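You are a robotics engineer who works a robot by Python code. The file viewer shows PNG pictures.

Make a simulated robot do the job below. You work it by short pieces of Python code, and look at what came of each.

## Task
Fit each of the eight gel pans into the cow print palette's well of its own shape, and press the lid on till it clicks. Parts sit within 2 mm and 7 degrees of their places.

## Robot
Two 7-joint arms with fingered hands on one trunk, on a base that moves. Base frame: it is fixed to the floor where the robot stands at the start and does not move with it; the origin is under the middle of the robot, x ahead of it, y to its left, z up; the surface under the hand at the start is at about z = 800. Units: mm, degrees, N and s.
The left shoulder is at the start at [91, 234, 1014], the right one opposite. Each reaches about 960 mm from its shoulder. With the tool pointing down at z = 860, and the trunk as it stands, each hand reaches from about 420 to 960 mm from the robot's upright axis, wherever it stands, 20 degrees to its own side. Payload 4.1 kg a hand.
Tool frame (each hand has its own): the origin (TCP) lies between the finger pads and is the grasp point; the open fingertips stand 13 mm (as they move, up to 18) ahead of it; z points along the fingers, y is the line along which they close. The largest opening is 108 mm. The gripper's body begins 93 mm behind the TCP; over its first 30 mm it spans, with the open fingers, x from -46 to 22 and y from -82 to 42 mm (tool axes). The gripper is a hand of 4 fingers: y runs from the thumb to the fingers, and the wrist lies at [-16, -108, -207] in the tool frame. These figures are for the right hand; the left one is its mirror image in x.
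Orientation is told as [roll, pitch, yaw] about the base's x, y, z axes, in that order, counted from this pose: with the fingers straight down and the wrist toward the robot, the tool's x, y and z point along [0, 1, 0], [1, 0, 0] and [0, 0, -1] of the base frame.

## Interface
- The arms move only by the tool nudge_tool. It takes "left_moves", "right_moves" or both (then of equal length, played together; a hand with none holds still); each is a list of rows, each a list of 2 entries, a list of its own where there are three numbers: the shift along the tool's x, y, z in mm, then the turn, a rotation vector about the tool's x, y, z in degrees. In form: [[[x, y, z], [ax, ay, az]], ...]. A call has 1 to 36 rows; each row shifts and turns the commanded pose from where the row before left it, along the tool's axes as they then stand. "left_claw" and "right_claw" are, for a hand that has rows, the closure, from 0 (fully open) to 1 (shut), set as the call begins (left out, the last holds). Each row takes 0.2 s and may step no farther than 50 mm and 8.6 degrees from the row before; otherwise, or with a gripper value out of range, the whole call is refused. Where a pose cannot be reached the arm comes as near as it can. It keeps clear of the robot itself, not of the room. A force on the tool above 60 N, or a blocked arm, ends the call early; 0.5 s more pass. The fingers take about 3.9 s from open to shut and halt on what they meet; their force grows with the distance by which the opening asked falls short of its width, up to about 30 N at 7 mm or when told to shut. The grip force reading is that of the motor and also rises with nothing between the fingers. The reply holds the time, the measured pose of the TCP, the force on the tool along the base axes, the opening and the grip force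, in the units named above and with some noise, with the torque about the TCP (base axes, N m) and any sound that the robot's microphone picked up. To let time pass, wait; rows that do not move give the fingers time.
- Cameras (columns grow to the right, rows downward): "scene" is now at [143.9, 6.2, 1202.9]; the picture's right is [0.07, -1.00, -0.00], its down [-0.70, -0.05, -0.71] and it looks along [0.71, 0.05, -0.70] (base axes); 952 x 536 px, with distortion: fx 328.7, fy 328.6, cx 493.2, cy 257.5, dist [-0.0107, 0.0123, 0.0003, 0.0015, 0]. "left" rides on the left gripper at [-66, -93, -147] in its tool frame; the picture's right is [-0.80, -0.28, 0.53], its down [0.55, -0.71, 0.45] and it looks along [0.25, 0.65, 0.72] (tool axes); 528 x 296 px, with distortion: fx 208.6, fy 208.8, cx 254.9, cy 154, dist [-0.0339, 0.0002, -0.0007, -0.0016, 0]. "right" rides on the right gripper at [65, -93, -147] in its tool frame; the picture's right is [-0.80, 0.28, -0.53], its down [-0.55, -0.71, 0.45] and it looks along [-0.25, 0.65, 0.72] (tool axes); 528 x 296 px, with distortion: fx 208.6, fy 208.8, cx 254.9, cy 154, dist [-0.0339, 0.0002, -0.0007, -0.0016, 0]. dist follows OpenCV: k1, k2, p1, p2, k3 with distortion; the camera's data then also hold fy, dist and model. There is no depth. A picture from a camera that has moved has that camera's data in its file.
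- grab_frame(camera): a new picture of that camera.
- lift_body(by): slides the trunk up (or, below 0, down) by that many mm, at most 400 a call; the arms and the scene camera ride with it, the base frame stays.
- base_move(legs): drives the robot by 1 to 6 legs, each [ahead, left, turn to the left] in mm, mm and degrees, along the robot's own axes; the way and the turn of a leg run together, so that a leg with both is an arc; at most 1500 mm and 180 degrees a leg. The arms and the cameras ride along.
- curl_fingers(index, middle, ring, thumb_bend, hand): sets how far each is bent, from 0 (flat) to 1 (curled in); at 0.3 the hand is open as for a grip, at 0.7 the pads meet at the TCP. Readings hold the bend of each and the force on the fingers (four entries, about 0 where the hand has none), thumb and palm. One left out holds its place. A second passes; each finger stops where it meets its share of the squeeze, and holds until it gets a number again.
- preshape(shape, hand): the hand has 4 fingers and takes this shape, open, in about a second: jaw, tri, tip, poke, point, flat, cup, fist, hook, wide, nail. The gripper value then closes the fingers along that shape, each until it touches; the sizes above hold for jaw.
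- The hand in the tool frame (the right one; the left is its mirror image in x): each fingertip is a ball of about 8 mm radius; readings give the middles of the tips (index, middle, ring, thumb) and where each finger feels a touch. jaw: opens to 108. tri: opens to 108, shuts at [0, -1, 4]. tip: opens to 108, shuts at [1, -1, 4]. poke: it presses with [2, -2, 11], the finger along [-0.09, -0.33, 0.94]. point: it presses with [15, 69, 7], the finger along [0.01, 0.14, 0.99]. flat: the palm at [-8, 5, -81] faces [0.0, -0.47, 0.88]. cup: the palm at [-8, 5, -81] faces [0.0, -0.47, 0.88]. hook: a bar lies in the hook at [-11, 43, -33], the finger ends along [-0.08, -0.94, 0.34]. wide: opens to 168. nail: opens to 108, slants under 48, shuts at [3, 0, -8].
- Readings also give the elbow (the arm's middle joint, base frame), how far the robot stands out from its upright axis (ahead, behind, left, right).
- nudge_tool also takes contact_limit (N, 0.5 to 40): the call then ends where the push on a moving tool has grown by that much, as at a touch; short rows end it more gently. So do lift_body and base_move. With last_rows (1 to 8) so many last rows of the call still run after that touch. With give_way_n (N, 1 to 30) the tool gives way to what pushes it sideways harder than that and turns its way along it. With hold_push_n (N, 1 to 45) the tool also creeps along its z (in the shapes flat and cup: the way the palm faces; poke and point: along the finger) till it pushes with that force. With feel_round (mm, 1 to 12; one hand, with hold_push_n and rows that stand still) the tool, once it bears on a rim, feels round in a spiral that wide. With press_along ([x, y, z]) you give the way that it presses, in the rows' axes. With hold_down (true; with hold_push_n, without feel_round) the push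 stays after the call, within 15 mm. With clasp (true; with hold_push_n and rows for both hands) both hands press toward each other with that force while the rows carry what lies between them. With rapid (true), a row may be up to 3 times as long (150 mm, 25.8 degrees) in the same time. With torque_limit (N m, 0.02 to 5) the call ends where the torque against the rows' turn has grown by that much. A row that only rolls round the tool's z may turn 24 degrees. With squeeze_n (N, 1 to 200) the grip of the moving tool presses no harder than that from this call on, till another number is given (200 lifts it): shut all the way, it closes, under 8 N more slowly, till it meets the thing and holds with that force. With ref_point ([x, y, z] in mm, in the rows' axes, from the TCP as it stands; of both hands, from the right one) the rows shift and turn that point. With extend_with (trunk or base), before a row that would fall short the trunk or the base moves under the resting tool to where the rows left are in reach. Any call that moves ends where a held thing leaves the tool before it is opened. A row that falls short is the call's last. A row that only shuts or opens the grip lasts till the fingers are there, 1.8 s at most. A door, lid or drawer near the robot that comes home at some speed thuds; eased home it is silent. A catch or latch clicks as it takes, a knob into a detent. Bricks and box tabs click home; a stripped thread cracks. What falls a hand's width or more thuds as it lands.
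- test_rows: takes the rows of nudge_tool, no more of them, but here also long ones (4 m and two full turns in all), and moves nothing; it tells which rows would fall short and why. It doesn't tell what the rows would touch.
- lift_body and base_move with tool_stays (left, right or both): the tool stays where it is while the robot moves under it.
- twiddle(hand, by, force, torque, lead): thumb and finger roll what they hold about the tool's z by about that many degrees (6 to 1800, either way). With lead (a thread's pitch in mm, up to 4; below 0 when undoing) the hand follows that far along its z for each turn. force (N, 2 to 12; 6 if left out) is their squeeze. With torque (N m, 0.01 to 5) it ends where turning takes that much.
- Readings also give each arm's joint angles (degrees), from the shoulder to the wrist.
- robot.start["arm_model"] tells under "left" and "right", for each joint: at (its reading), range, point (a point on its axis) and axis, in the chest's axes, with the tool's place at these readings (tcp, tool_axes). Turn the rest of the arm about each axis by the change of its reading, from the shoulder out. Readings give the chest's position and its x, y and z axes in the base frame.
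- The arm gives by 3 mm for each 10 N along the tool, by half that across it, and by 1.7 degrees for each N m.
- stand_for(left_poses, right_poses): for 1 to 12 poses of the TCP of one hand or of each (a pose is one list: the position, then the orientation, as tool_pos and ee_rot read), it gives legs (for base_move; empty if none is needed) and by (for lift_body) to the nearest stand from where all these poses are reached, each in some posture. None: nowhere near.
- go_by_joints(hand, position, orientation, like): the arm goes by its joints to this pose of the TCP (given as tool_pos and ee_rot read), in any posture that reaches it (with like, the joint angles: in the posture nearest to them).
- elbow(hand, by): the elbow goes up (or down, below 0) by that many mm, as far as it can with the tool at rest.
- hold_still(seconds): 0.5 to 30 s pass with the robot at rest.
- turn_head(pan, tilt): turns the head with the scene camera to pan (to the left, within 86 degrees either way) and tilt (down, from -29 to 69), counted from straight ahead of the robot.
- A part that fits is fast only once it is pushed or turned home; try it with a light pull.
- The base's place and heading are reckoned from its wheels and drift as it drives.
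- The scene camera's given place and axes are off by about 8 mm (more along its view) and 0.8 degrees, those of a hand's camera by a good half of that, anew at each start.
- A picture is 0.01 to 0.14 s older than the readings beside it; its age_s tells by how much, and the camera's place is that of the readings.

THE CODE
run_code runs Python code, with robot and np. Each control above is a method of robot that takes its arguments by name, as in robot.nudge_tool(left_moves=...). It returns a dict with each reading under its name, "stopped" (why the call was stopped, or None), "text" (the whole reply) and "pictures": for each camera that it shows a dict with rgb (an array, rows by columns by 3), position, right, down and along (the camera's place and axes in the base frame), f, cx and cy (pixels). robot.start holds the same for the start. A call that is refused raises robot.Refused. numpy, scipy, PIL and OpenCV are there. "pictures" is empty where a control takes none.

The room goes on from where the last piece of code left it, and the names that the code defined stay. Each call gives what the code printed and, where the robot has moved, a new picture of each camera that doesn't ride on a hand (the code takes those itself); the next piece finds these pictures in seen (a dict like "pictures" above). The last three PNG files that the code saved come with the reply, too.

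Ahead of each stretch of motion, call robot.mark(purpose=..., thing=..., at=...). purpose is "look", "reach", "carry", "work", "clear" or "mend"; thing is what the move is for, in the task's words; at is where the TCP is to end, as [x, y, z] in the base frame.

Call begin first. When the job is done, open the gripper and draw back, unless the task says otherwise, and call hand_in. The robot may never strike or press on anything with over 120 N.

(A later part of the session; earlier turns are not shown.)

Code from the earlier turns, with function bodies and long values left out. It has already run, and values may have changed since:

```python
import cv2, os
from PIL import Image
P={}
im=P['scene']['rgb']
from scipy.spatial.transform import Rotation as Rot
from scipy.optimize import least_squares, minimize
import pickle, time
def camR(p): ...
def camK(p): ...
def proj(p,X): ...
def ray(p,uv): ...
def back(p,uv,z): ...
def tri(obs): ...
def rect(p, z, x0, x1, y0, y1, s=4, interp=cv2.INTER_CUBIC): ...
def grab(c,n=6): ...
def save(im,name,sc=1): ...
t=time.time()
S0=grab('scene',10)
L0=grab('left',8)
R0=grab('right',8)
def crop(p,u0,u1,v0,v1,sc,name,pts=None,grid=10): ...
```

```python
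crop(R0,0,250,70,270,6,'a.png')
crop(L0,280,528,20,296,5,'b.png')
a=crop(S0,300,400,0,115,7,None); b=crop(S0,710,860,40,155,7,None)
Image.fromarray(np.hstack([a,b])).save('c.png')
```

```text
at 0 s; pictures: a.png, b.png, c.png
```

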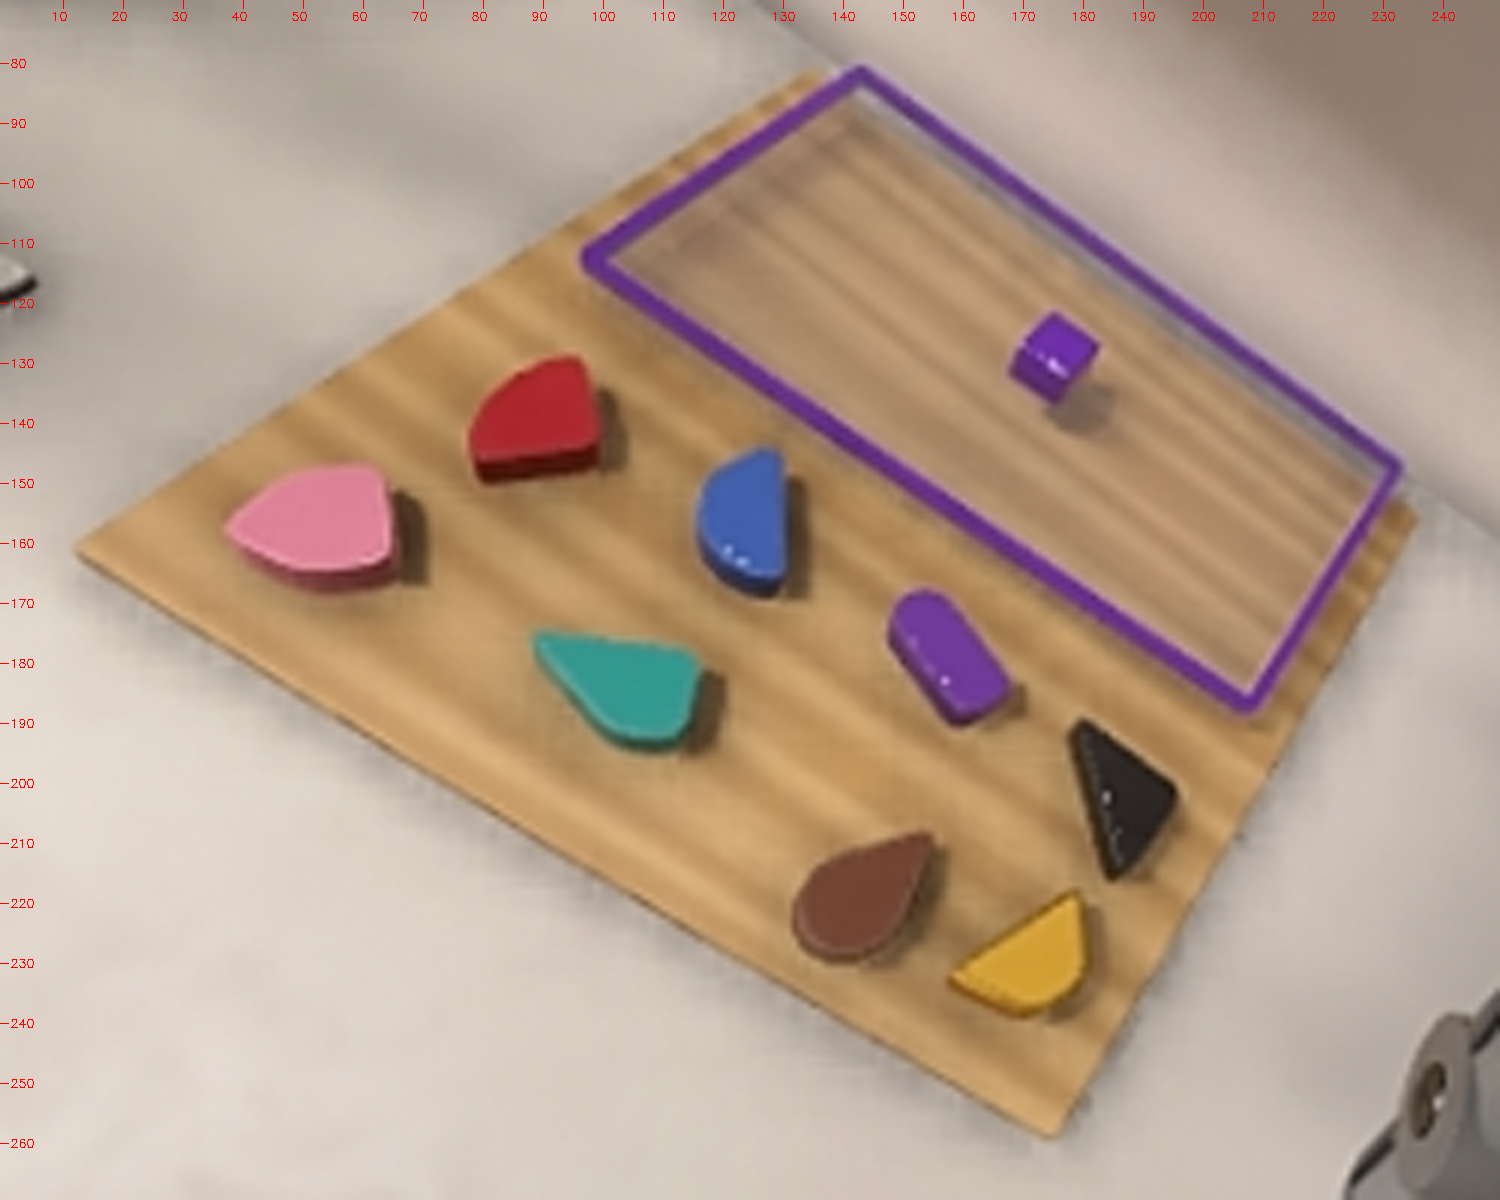

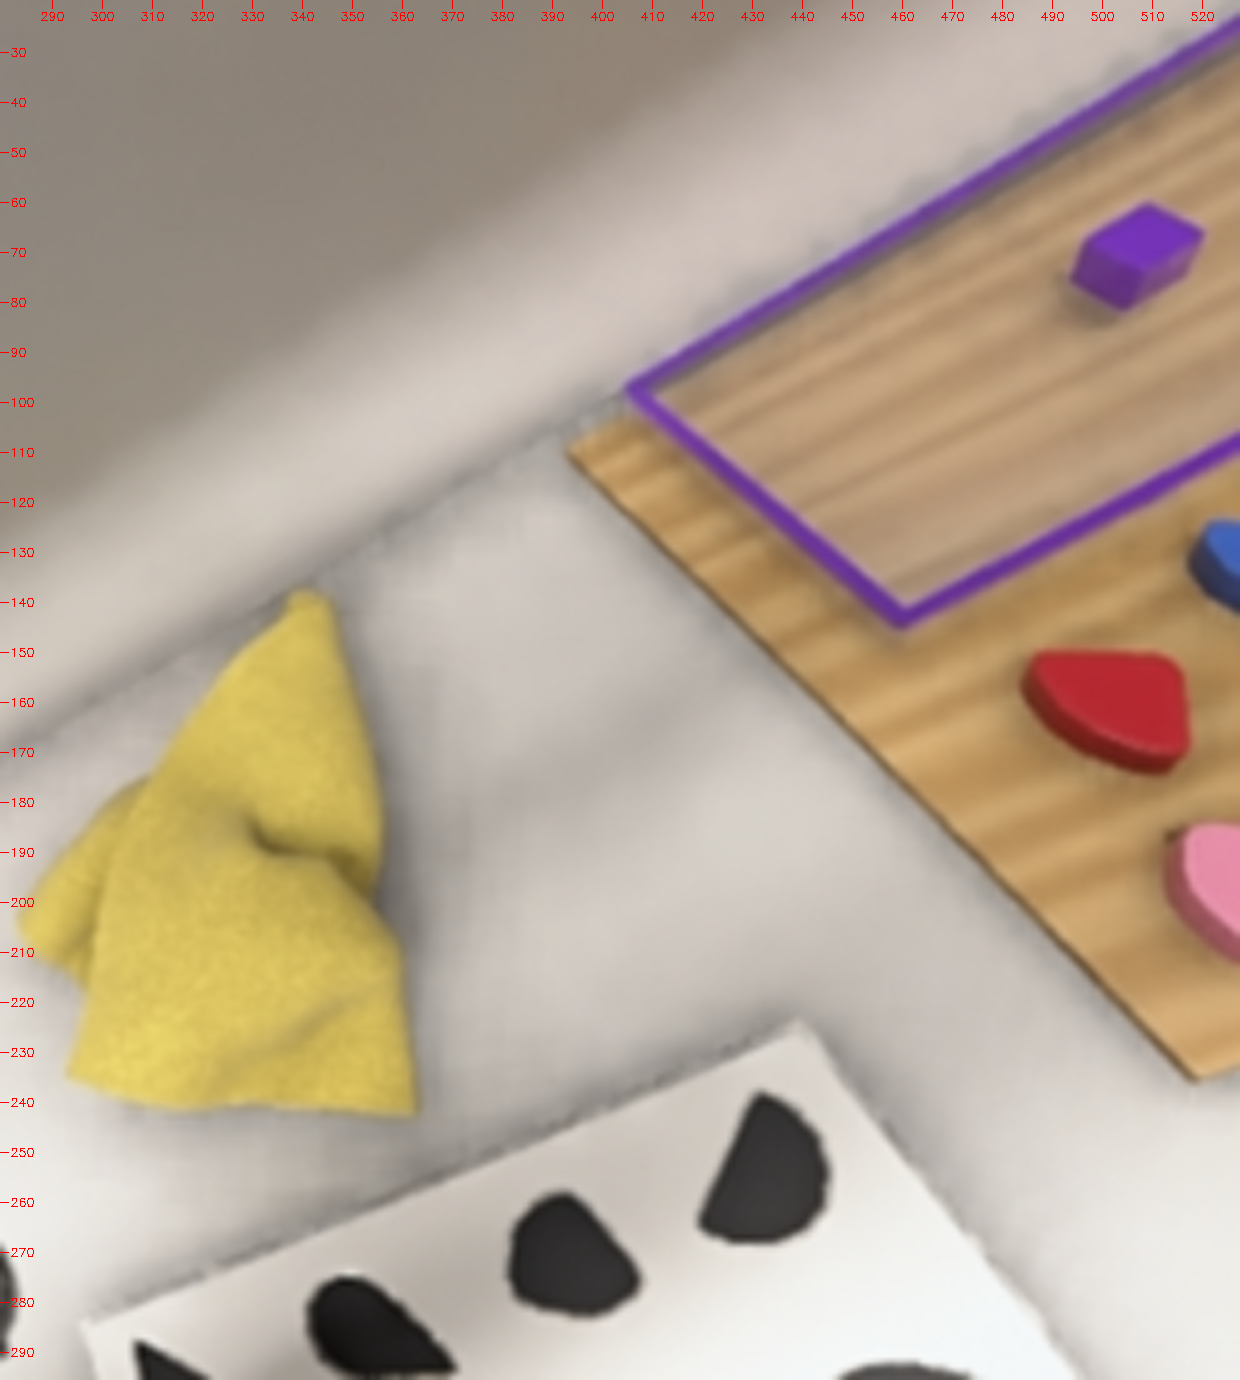

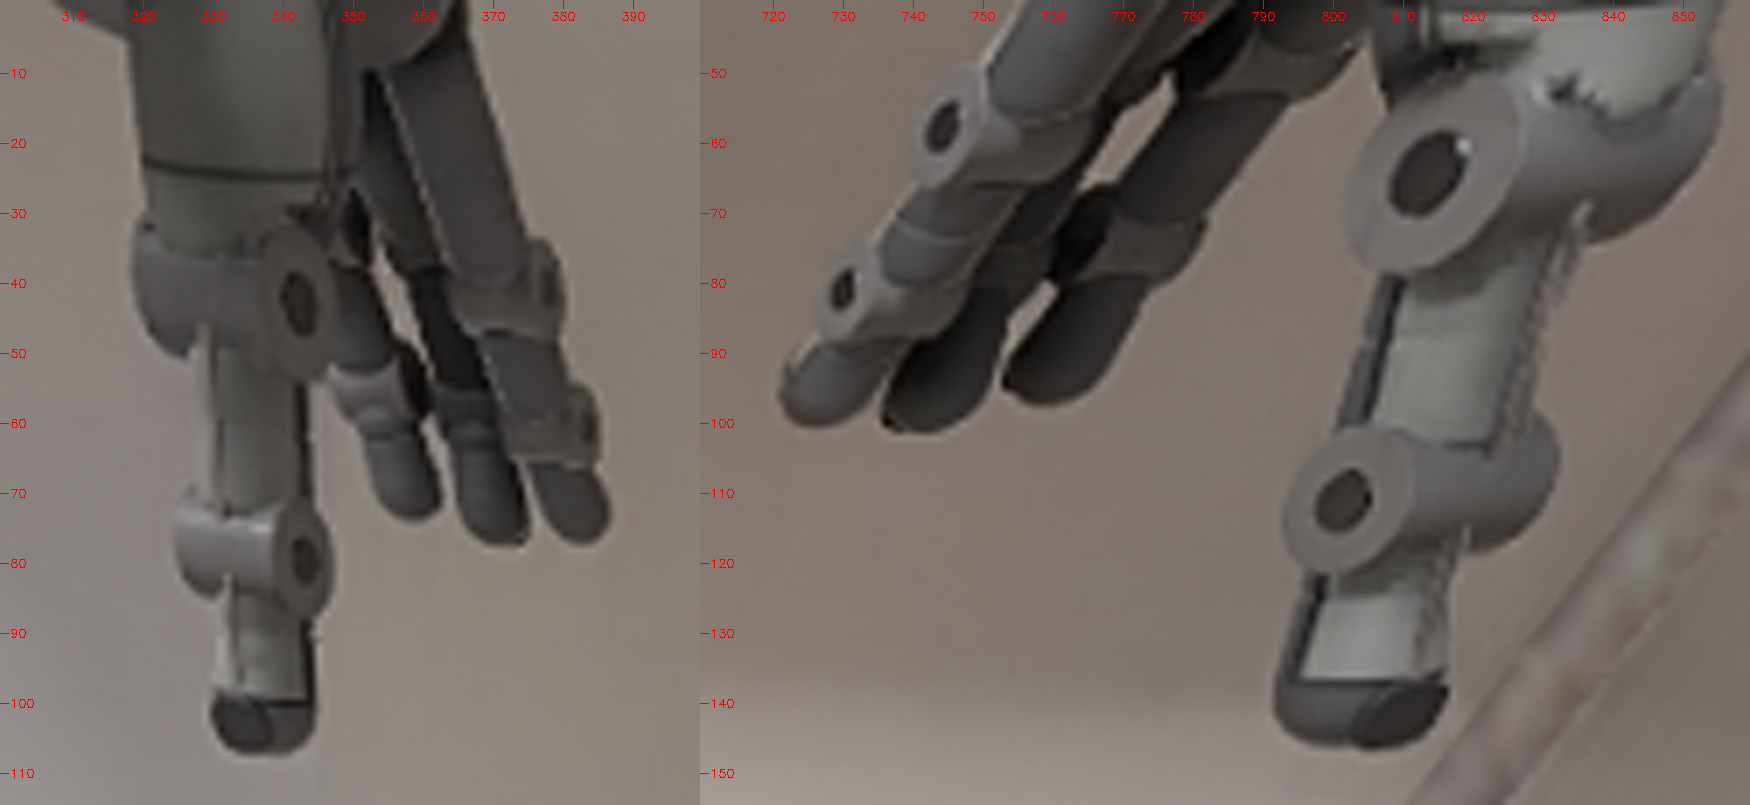

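```python
def px(x,y,u0,v0,sc): return np.array([x/sc+u0-.5,y/sc+v0-.5])
sB=lambda x,y:px(x,y,500,168,8); rA=lambda x,y:px(x,y,0,70,6); lB=lambda x,y:px(x,y,280,20,5); sA=lambda x,y:px(x,y,300,222,9)
OB={'b_nl':{'S':sB(80,800),'R':rA(76,548),'L':lB(1198,1080)},
'b_nr':{'S':sB(1521,935),'R':rA(1056,1137)},
'b_fl':{'S':sB(173,125),'R':rA(815,68),'L':lB(566,449)},
'b_fr':{'S':sB(1250,200),'R':rA(1419,517)},
'l_fl':{'S':sB(260,72),'R':rA(861,77),'L':lB(637,390)},
'l_fr':{'S':sB(1192,130),'R':rA(1391,467)},
'l_nr':{'S':sB(1295,415),'R':rA(1245,702)},
'l_nl':{'S':sB(240,343),'R':rA(594,259),'L':lB(903,617)},
'k_top':{'S':sB(752,155),'R':rA(1060,342),'L':lB(1143,237)},
'p_brown':{'S':sB(1092,672),'R':rA(932,833)},
'p_yel':{'S':sB(1305,668),'R':rA(1077,891)},
'w_tri':{'S':sA(470,143),'L':lB(136,1340)},
'w_drop':{'S':sA(845,302),'L':lB(457,1370)},
'w_moon1':{'S':sA(1252,298),'L':lB(699,1226)},
'w_moon2':{'S':sA(1455,216),'L':lB(760,1091)},
}
C0={'S':S0,'R':R0,'L':L0}
for k,o in OB.items():
    X,e=tri([(C0[c],uv) for c,uv in o.items()]); print(k,X.round(1),e)
def corr(p,d):
    q=dict(p); R=camR(p); q['position']=p['position']+R.T@d[:3]
    R2=Rot.from_rotvec(np.radians(d[3:6])).as_matrix().T@R
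    q['right'],q['down'],q['along']=R2; return q
R00=np.array([[0,1,0],[1,0,0],[0,0,-1.]]).T
def toolR(rot): return Rot.from_euler('xyz',rot,degrees=True).as_matrix()@R00
st=robot.start
tipsW={h:np.array(st[h+'_tool_pos'])+np.array(st[h+'_fingertips'])@toolR(st[h+'_ee_rot']).T for h in['left','right']}
keys=list(OB)
def res(v):
    cs={c:corr(C0[c],v[6*i:6*i+6]) for i,c in enumerate('SRL')}
    X=v[18:].reshape(-1,3); r=[]
    for k,x in zip(keys,X):
        for c,uv in OB[k].items(): r+=list((proj(cs[c],x)-uv)/.4)
    for g in 'blpw':
        z=np.array([x[2] for k,x in zip(keys,X) if k[0]==g]); r+=list((z-z.mean())/.2)
    r+=list(v[:6]/[4,4,7,.5,.5,.5])+list(v[6:12]/[2.5,2.5,4,.3,.3,.3])+list(v[12:18]/[2.5,2.5,4,.3,.3,.3])
    return np.array(r)
v0=np.r_[np.zeros(18),np.ravel([tri([(C0[c],uv) for c,uv in OB[k].items()])[0] for k in keys])]
s=least_squares(res,v0); print(s.cost,s.x[:18].reshape(3,6).round(2))
for k,x in zip(keys,s.x[18:].reshape(-1,3)): print(k,x.round(1))
D={'scene':s.x[:6],'right':s.x[6:12],'left':s.x[12:18]}
def ring(p,X,r=8):
    d=X-p['position']; d/=np.linalg.norm(d); a=np.cross(d,[0,0,1]); a/=np.linalg.norm(a); b=np.cross(d,a)
    t=np.linspace(0,2*np.pi,40)[:,None]; return proj(p,X+r*(a*np.cos(t)+b*np.sin(t)))
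def rings(p,h): return np.vstack([ring(p,x) for x in tipsW[h]])
a=crop(S0,300,400,0,115,7,None,[(rings(S0,'left'),(255,0,0)),(rings(corr(S0,D['scene']),'left'),(0,255,0))]); b=crop(S0,710,860,40,155,7,None,[(rings(S0,'right'),(255,0,0)),(rings(corr(S0,D['scene']),'right'),(0,255,0))])
Image.fromarray(np.hstack([a,b])).save('c.png')
a=crop(R0,200,330,110,296,6,None,[(rings(R0,'right'),(255,0,0)),(rings(corr(R0,D['right']),'right'),(0,255,0))])
b=crop(L0,180,310,110,296,6,None,[(rings(L0,'left'),(255,0,0)),(rings(corr(L0,D['left']),'left'),(0,255,0))])
Image.fromarray(np.hstack([a,b])).save('b.png')
```

```text
b_nl [513.4   6.2 814.8] [array([0.2, 1.5]), array([-3.5, -0.2]), array([-1. , -3.8])]
b_nr [ 496.3 -269.   819.9] [array([-0.9, -0.4]), array([0.4, 0.7])]
b_fl [761.5  -9.7 818.1] [array([0.3, 1.9]), array([-1.6, -0.7]), array([-0.3, -2.6])]
b_fr [ 737.4 -282.3  828. ] [array([-0.2, -0.1]), array([0.1, 0.2])]
l_fl [751.8 -31.3 840.5] [array([0.4, 2.1]), array([-1.5, -1. ]), array([-0.2, -2.6])]
l_fr [ 731.2 -259.1  851.2] [array([-0.1, -0.1]), array([0. , 0.1])]
l_nr [ 621.6 -253.6  847.3] [array([-0.4, -0.2]), array([0.1, 0.3])]
l_nl [638.4 -25.3 837.9] [array([0.2, 1.8]), array([-2.2, -0.6]), array([-0.4, -3.2])]
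k_top [ 688.3 -142.2  861.1] [array([-0.7,  2.1]), array([-1.1, -0.3]), array([ 0.9, -3.9])]
p_brown [ 546.6 -196.6  836.2] [array([0., 0.]), array([-0., -0.])]
p_yel [ 550.5 -238.7  837.1] [array([-0.5, -0.2]), array([0.2, 0.4])]
w_tri [556.5 283.4 828.3] [array([-0., -0.]), array([ 0., -0.])]
w_drop [518.7 198.9 827.7] [array([-0.4,  0. ]), array([ 0.3, -0.4])]
w_moon1 [526.1 124.8 826.6] [array([-0.3,  0.1]), array([ 0.2, -0.2])]
w_moon2 [547.6  90.9 829.2] [array([-0.7,  0.2]), array([ 0.6, -0.7])]
10.150923493021667 [[ 2.91  1.7   6.16 -0.33 -0.4   0.34]
 [-0.58  0.32 -3.54 -0.24 -0.19  0.16]
 [-0.97 -0.73  1.27  0.05 -0.09 -0.2 ]]
b_nl [512.4   7.8 812.3]
b_nr [ 494.1 -267.3  812.3]
b_fl [763.8  -8.2 812.3]
b_fr [ 745.2 -284.5  812.3]
l_fl [754.3 -30.1 834.4]
l_fr [ 741.  -261.5  834.4]
l_nr [ 624.8 -254.1  834.4]
l_nl [638.6 -23.7 834.3]
k_top [ 690.6 -141.7  854.8]
p_brown [ 545.1 -194.5  828.6]
p_yel [ 549.5 -237.3  828.6]
w_tri [559.7 286.3 819.9]
w_drop [521.  200.3 819.9]
w_moon1 [528.4 125.2 819.9]
w_moon2 [550.6  90.9 820. ]
at 0 s; pictures: c.png, b.png
```

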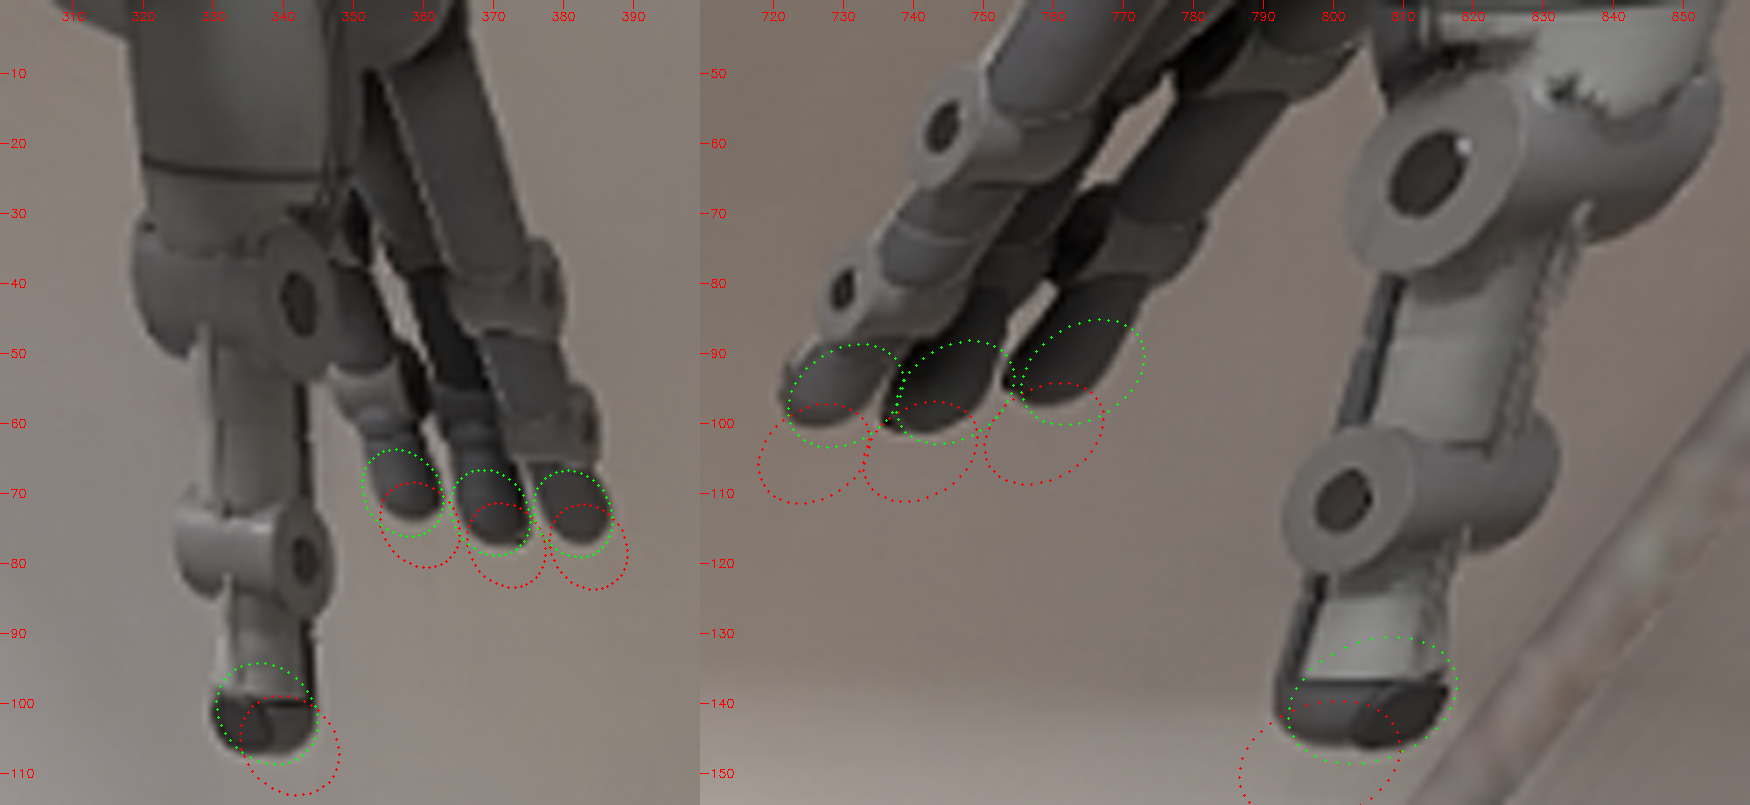

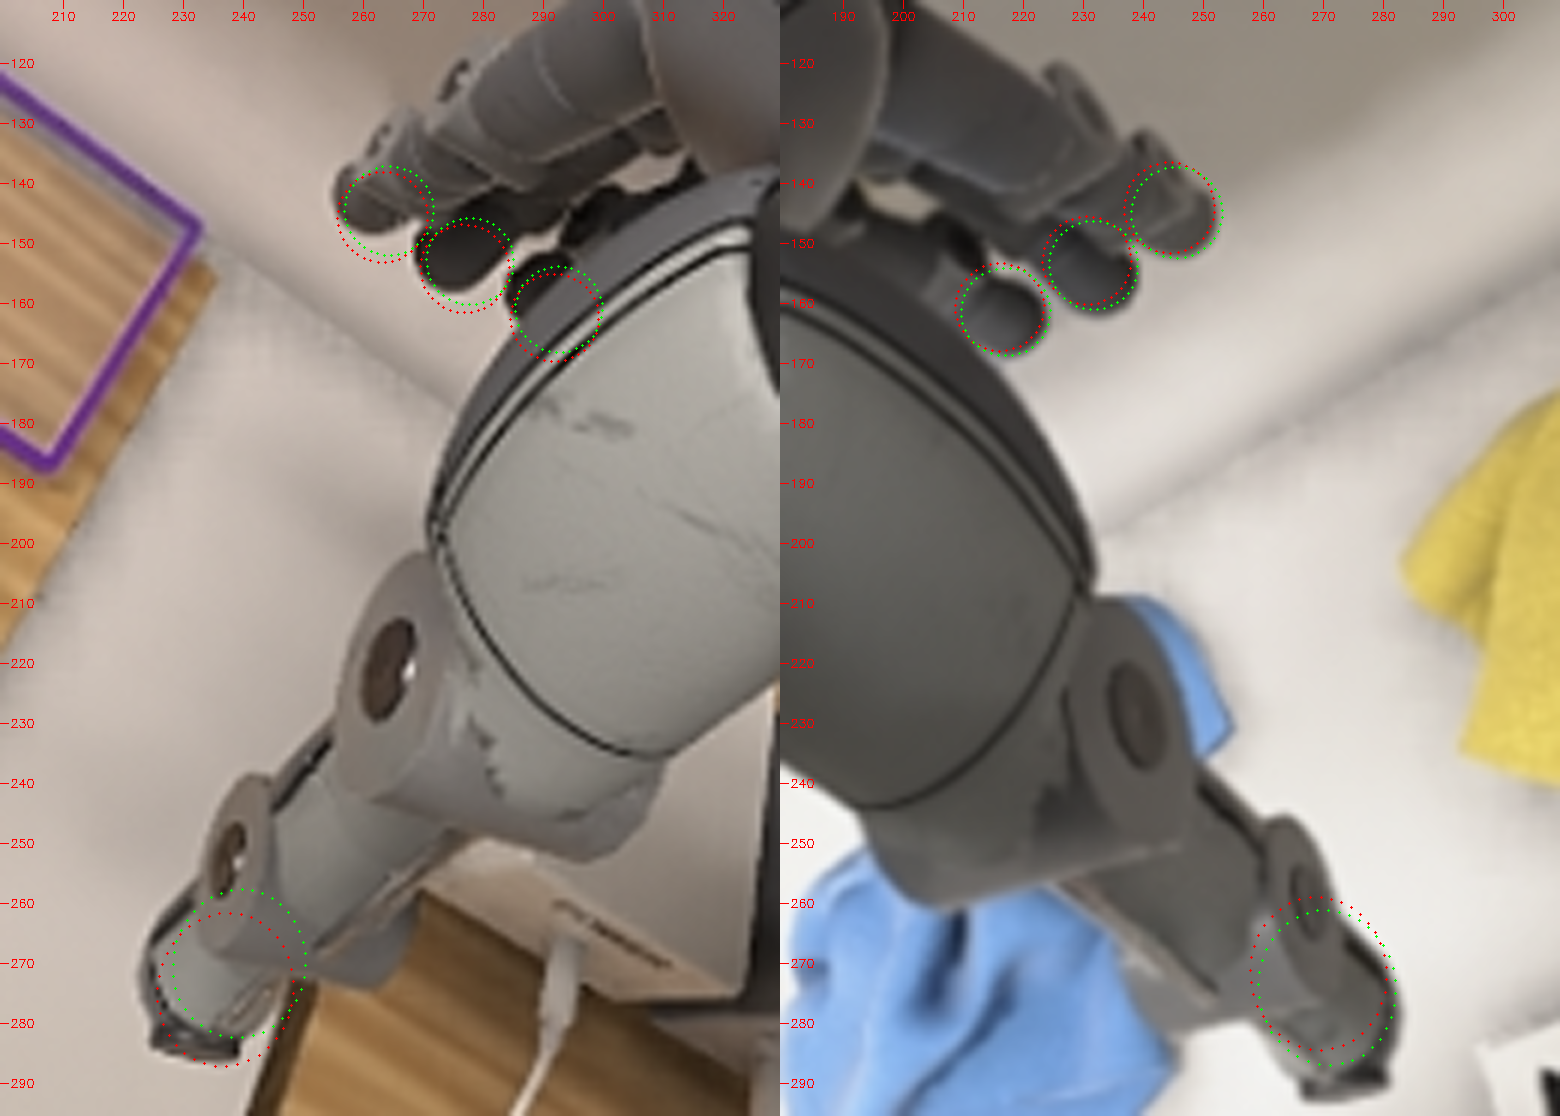

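```python
from scipy.ndimage import map_coordinates, gaussian_filter1d
from scipy.spatial import ConvexHull
Sc=corr(S0,D['scene']);Rc=corr(R0,D['right']);Lc=corr(L0,D['left'])
names=['red','blue','purple','black','pink','teal','brown','yellow']
seedR=dict(red=rA(540,410),blue=rA(745,510),purple=rA(945,640),black=rA(1130,790),pink=rA(320,515),teal=rA(640,685),brown=rA(850,900),yellow=rA(1040,965))
seedW=dict(black=sA(470,230),brown=sA(780,245),pink=sA(1090,275),blue=sA(1390,300),purple=sA(350,450),yellow=sA(660,470),teal=sA(990,510),red=sA(1290,535))
def resample(Pp,n):
    Q=np.vstack([Pp,Pp[:1]]); d=np.r_[0,np.cumsum(np.linalg.norm(np.diff(Q,axis=0),axis=1))]
    t=np.linspace(0,d[-1],n,endpoint=False); return np.c_[np.interp(t,d,Q[:,0]),np.interp(t,d,Q[:,1])]
def centroid(Q):
    x,y=Q.T; x1,y1=np.roll(x,-1),np.roll(y,-1); c=x*y1-x1*y; A=c.sum()/2
    return np.array([((x+x1)*c).sum(),((y+y1)*c).sum()])/(6*A),A
def blob(p,uv,z,mode):
    c=back(p,uv,z)[0]; s=6; h=36
    im=rect(p,z,c[0]-h,c[0]+h+.01,c[1]-h,c[1]+h+.01,s).astype(float)
    col=np.median(im[h*s-12:h*s+12,h*s-12:h*s+12].reshape(-1,3),0)
    if mode=='well':
        g=im.mean(2); bg=cv2.GaussianBlur(cv2.morphologyEx(cv2.GaussianBlur(g,(0,0),12),cv2.MORPH_CLOSE,np.ones((230,230))),(0,0),20); m=g<(bg+45)/2
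    else:
        d=np.linalg.norm(im-col,axis=2); m=d<mode
    n,l=cv2.connectedComponents(m.astype(np.uint8)); m=l==l[h*s,h*s]
    ij=np.argwhere(m); Q=np.c_[c[0]+h-(ij[:,0]+.5)/s,c[1]+h-(ij[:,1]+.5)/s]
    return resample(Q[ConvexHull(Q).vertices],120)
PAN={k:blob(Rc,seedR[k],828.6,dict(red=45,blue=50,purple=60,black=60,pink=38,teal=50,brown=30,yellow=35)[k]) for k in names}
WEL={k:blob(Sc,seedW[k],820,'well') for k in names}
TH=np.radians(np.arange(0,360,3)); NN=np.c_[np.cos(TH),np.sin(TH)]
def rot2(a): a=np.radians(a); return np.array([[np.cos(a),-np.sin(a)],[np.sin(a),np.cos(a)]])
def match(A,B):
    ca=centroid(A)[0]; hb=(B@NN.T).max(0); best=[]
    M=np.c_[NN,np.ones(len(NN))]
    for a in np.arange(-180,180,.5):
        ha=(((A-ca)@rot2(a).T)@NN.T).max(0); x,r,_,_=np.linalg.lstsq(M,hb-ha,rcond=None); best.append((np.sqrt(r[0]/len(NN)),a,*x))
    return np.array(min(best))
for k in names:
    print(k,centroid(PAN[k])[0].round(1),round(centroid(PAN[k])[1]),round(centroid(WEL[k])[1]),match(PAN[k],WEL[k]).round(2),'| others',{j:round(match(PAN[k],WEL[j])[0],2) for j in names if j!=k})
def topview(p,z,x0,x1,y0,y1,s,polys=(),name=None):
    im=rect(p,z,x0,x1,y0,y1,s).copy()
    for Q,col in polys:
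        q=np.c_[(y1-Q[:,1])*s-.5,(x1-Q[:,0])*s-.5]; cv2.polylines(im,[np.round(q*16).astype(np.int32)],True,col,1,cv2.LINE_AA,4)
    if name: Image.fromarray(im).save(name)
    return im
MT={k:match(PAN[k],WEL[k]) for k in names}
topview(Rc,828.6,490,640,-270,10,6,[(PAN[k],(0,255,0)) for k in names],'a.png')
topview(Sc,820,440,590,60,340,6,[(WEL[k],(0,255,0)) for k in names]+[((PAN[k]-centroid(PAN[k])[0])@rot2(MT[k][1]).T+MT[k][2:4],(255,0,0)) for k in names],'b.png');
```

```text
red [592.9 -44.5] 685 742 [ 4.0000e-01 -1.3200e+02  4.7199e+02  1.0569e+02  5.7000e-01] | others {'blue': np.float64(1.37), 'purple': np.float64(2.21), 'black': np.float64(2.24), 'pink': np.float64(2.04), 'teal': np.float64(1.75), 'brown': np.float64(1.2), 'yellow': np.float64(1.32)}
blue [ 597.9 -102.2] 659 777 [2.2000e-01 8.6500e+01 5.3207e+02 1.0306e+02 1.3400e+00] | others {'red': np.float64(1.54), 'purple': np.float64(1.27), 'black': np.float64(1.86), 'pink': np.float64(2.78), 'teal': np.float64(1.7), 'brown': np.float64(1.48), 'yellow': np.float64(1.48)}
purple [ 592.6 -169.6] 748 744 [ 2.8000e-01 -1.0900e+02  4.8106e+02  2.7685e+02  1.6000e-01] | others {'red': np.float64(2.18), 'blue': np.float64(1.26), 'black': np.float64(2.71), 'pink': np.float64(2.96), 'teal': np.float64(1.83), 'brown': np.float64(1.76), 'yellow': np.float64(2.22)}
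black [ 579.5 -235. ] 907 807 [ 7.1000e-01  1.7900e+02  5.3653e+02  2.7665e+02 -2.0000e-02] | others {'red': np.float64(1.84), 'blue': np.float64(1.27), 'purple': np.float64(2.42), 'pink': np.float64(3.12), 'teal': np.float64(1.38), 'brown': np.float64(2.35), 'yellow': np.float64(1.82)}
pink [540.8 -29.7] 681 765 [ 2.9000e-01 -4.0500e+01  5.3340e+02  1.5883e+02  8.9000e-01] | others {'red': np.float64(1.95), 'blue': np.float64(2.91), 'purple': np.float64(3.28), 'black': np.float64(3.79), 'teal': np.float64(2.95), 'brown': np.float64(2.21), 'yellow': np.float64(1.81)}
teal [ 541.7 -109.3] 665 753 [ 3.9000e-01 -6.8000e+01  4.7567e+02  1.6031e+02  1.1600e+00] | others {'red': np.float64(1.48), 'blue': np.float64(1.63), 'purple': np.float64(1.83), 'black': np.float64(1.7), 'pink': np.float64(2.44), 'brown': np.float64(1.04), 'yellow': np.float64(1.84)}
brown [ 522.8 -192.3] 964 798 [   1.35 -116.    536.24  217.69   -0.95] | others {'red': np.float64(0.88), 'blue': np.float64(1.89), 'purple': np.float64(2.39), 'black': np.float64(2.81), 'pink': np.float64(1.27), 'teal': np.float64(1.85), 'yellow': np.float64(1.29)}
yellow [ 527.9 -236. ] 538 744 [  0.72  46.5  478.67 219.79   1.85] | others {'red': np.float64(1.3), 'blue': np.float64(0.97), 'purple': np.float64(2.07), 'black': np.float64(2.17), 'pink': np.float64(2.17), 'teal': np.float64(2.11), 'brown': np.float64(1.36)}
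at 0 s; pictures: a.png, b.png
```

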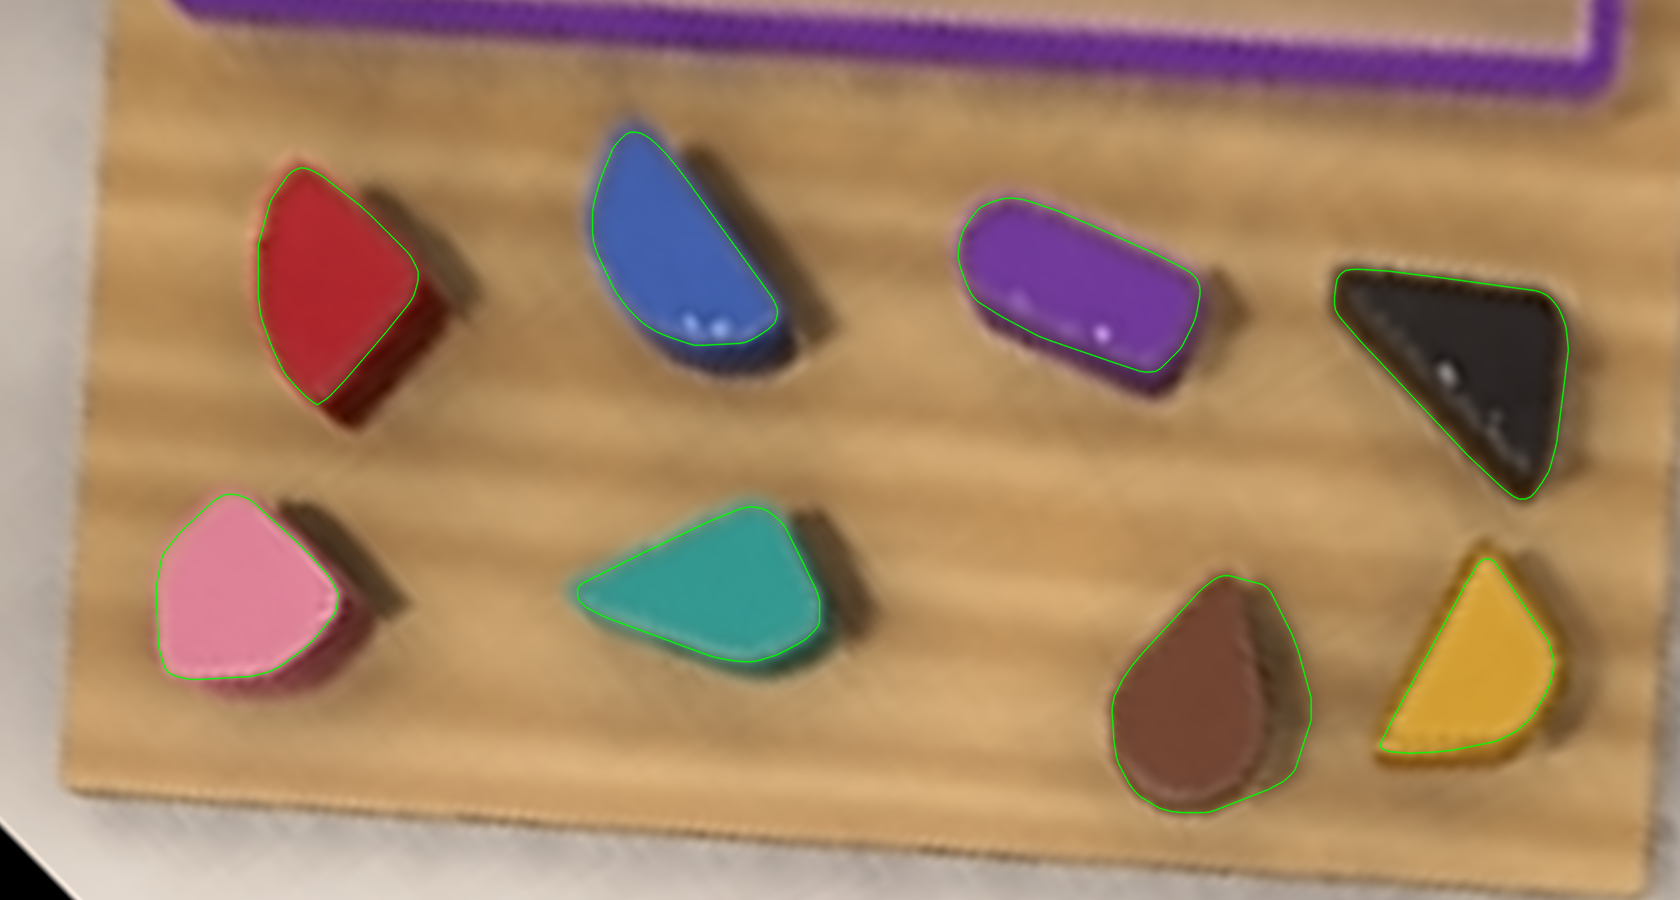

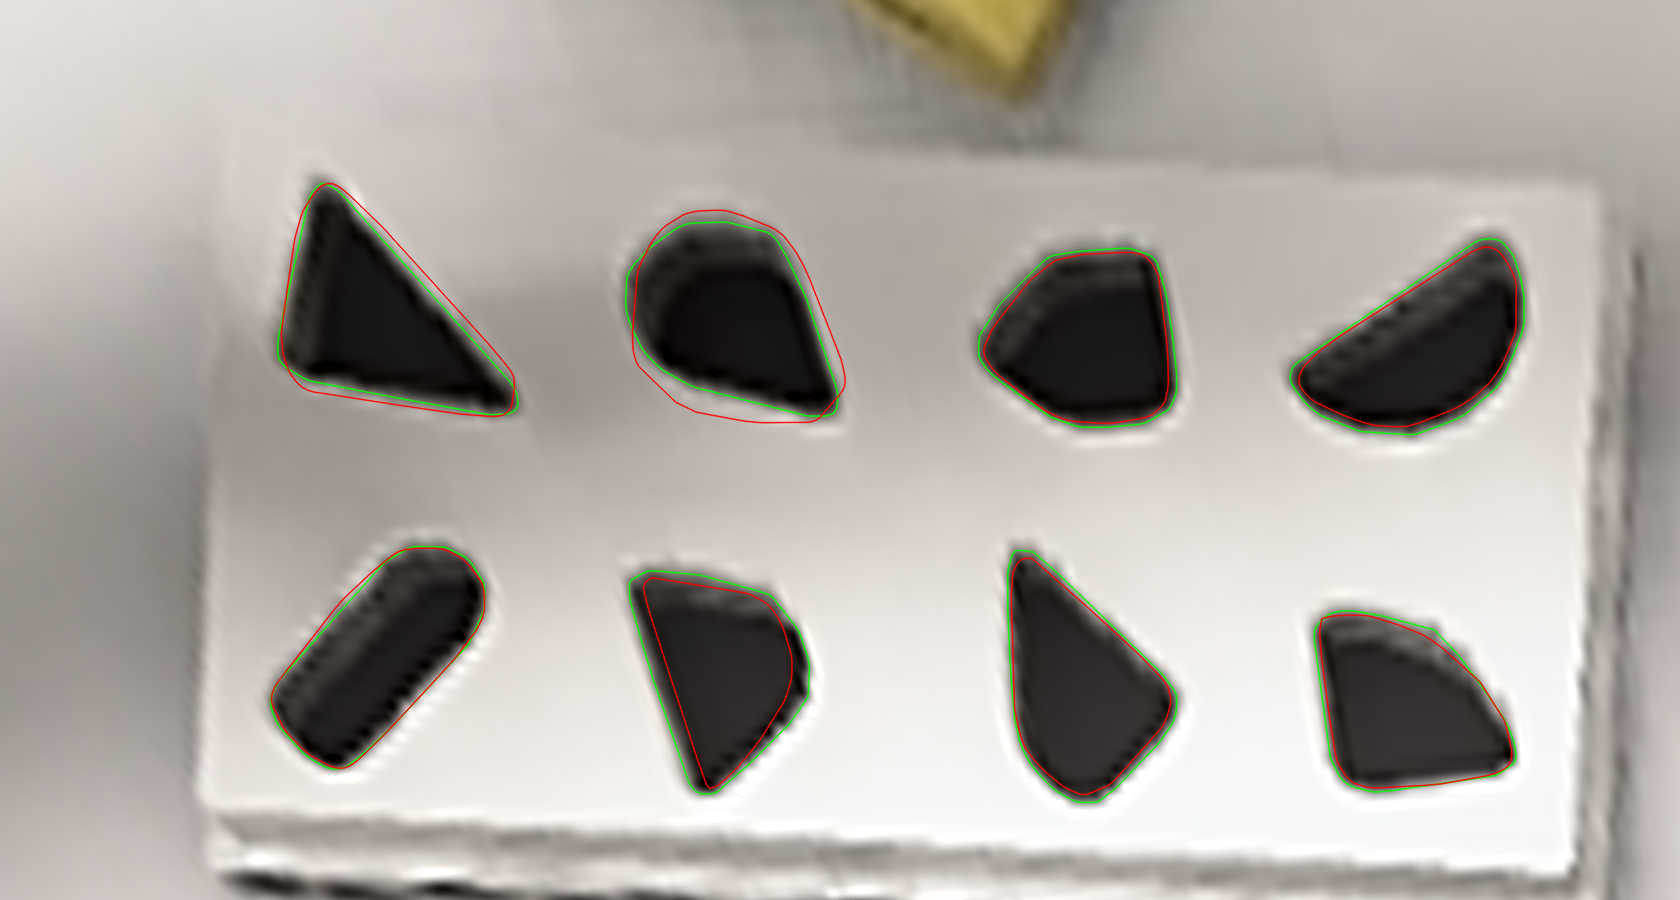

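```python
AM=robot.start['arm_model']
def rodr(a,t):
    K=np.array([[0,-a[2],a[1]],[a[2],0,-a[0]],[-a[1],a[0],0]]); return np.eye(3)+np.sin(t)*K+(1-np.cos(t))*K@K
def fk(h,q,chest=np.array([3.9,.2,996.8])):
    m=AM[h]; R=np.array(st['chest axes']).T.copy(); t=np.array(chest,float); pts=[];ax=[]
    for i in range(7):
        a=np.array(m['axis'][i]); a=a/np.linalg.norm(a); p=np.array(m['point'][i])
        pts.append(R@p+t); ax.append(R@a)
        Ri=rodr(a,np.radians(q[i]-m['at'][i])); t=t+R@(p-Ri@p); R=R@Ri
    return R@np.array(m['tcp'])+t, R@np.array(m['tool_axes']).T, np.array(pts), np.array(ax)
def ik(h,pos,Rt,q0,chest=np.array([3.9,.2,996.8]),it=60):
    q=np.array(q0,float); rg=np.array(AM[h]['range']); lo,hi=rg[:,0]+2,rg[:,1]-2; mid=(lo+hi)/2; hw=(hi-lo)/2
    for i in range(it):
        p,R,pts,ax=fk(h,q,chest); e=np.r_[(pos-p)/300,Rot.from_matrix(Rt@R.T).as_rotvec()]
        J=np.vstack([np.cross(ax,p-pts).T/300,ax.T]); Jp=J.T@np.linalg.inv(J@J.T+1e-3*np.eye(6))
        g=-((q-mid)/hw)**7*.1
        dq=Jp@e+(np.eye(7)-np.linalg.pinv(J)@J)@g*(i<it-8)
        q=np.clip(q+np.clip(np.degrees(dq),-10,10),lo,hi)
    p,R,pts,ax=fk(h,q,chest)
    return q,np.linalg.norm(pos-p)+np.degrees(Rot.from_matrix(Rt@R.T).magnitude()),pts
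print(fk('right',AM['right']['at'])[0])
for h in ['right','left']:
  for pos in [(580,-235,840),(560,-40,840),(475,105,835),(535,105,835),(480,277,835),(535,277,835)]:
    out={}
    for sg in(1,-1):
        q=AM[h]['at']
        for y in range(0,200,15):
            q,e,pts=ik(h,np.array(pos,float),toolR([0,0,sg*y]),q,it=40)
            if e<1.5: out[sg*y]=1
    print(h,pos,sorted(out))
def rowsfor(p0,R0_,way):
    rows=[]; p=np.array(p0,float); R=R0_
    for p1,R1 in way:
        rows.append([list(map(float,R.T@(np.array(p1)-p))),list(map(float,np.degrees(Rot.from_matrix(R.T@R1).as_rotvec())))]); p=np.array(p1,float); R=R1
    return rows
r=robot.test_rows(right_moves=rowsfor(st['right_tool_pos'],toolR(st['right_ee_rot']),[((480,277,880),toolR([0,0,30]))]+[((480,277,835),toolR([0,0,y])) for y in range(30,-61,-15)]))
print(r)
```

```text
[ 524.9552  -259.31914 1058.43895]
right (580, -235, 840) [-195, -180, -165, -150, -135, -120, -105, -90, -75, -60, -45, -30, -15, 0, 15, 30]
right (560, -40, 840) [-195, -180, -165, -150, -135, -120, -105, -90, -75, -60, -45, -30, -15, 0, 15, 30, 45]
right (475, 105, 835) [-195, -180, -165, -150, -135, -120, -105, -90, -75, -60, -45, -30, -15, 0, 15, 30, 45, 60, 75]
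right (535, 105, 835) [-195, -180, -165, -150, -135, -120, -105, -90, -75, -60, -45, -30, -15, 0, 15, 30, 45, 60]
right (480, 277, 835) [-195, -60, -45, -30, -15, 0, 15, 30, 45, 60, 75]
right (535, 277, 835) [-60, -45, -30, -15, 0, 15, 30, 45, 60]
left (580, -235, 840) [-150, -135, -120, -105, -90, -75, -60, -45, -30, -15, 0, 15, 30, 45, 60, 75]
left (560, -40, 840) [-195, -180, -165, -150, -135, -120, -105, -90, -75, -60, -45, -30, -15, 0, 15, 30, 45, 60, 75, 90, 105, 120]
left (475, 105, 835) [-195, -180, -165, -150, -135, -120, -105, -90, -75, 75, 90, 105, 120]
left (535, 105, 835) [-195, -180, -165, -150, -135, -120, -105, -90, -75, -60, -45, -30, -15, 0, 15, 30, 45, 60, 75, 90, 105, 120]
left (480, 277, 835) [-195, -180, -165, -150, -135, -120, -105, -90, -75, -60, -45]
left (535, 277, 835) [-195, -180, -165, -150, -135, -120, -105, -90, -75, -60, -45, -30, -15, 45, 60, 75, 90]
{'stopped': None, 'text': "right hand would fall short: row 6, 7, 8 (row 6: the arm would meet the robot's body; short by 1.0 mm and 16.0 degrees; no clear posture reaches the last pose from here; it does with the base 0.0 mm ahead and 100.0 to the left; it does with the tool turned by [26.0, 15.0, 0.0] degrees about the base axes; with extend_with the robot looks for a place from which the rows are in reach)\nright fingertips at the last pose, as now bent (base frame): [[517.0, 229.0, 831.0], [501.0, 218.0, 831.0], [486.0, 209.0, 835.0], [443.0, 326.0, 833.0]]", 'right hand would fall short': "row 6, 7, 8 (row 6: the arm would meet the robot's body; short by 1.0 mm and 16.0 degrees; no clear posture reaches the last pose from here; it does with the base 0.0 mm ahead and 100.0 to the left; it does with the tool turned by [26.0, 15.0, 0.0] degrees about the base axes; with extend_with the robot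 looks for a place from which the rows are in reach)", 'right fingertips at the last pose, as now bent (base frame)': [[517.0, 229.0, 831.0], [501.0, 218.0, 831.0], [486.0, 209.0, 835.0], [443.0, 326.0, 833.0]], 'pictures': {}}
at 0 s; pictures: scene
```

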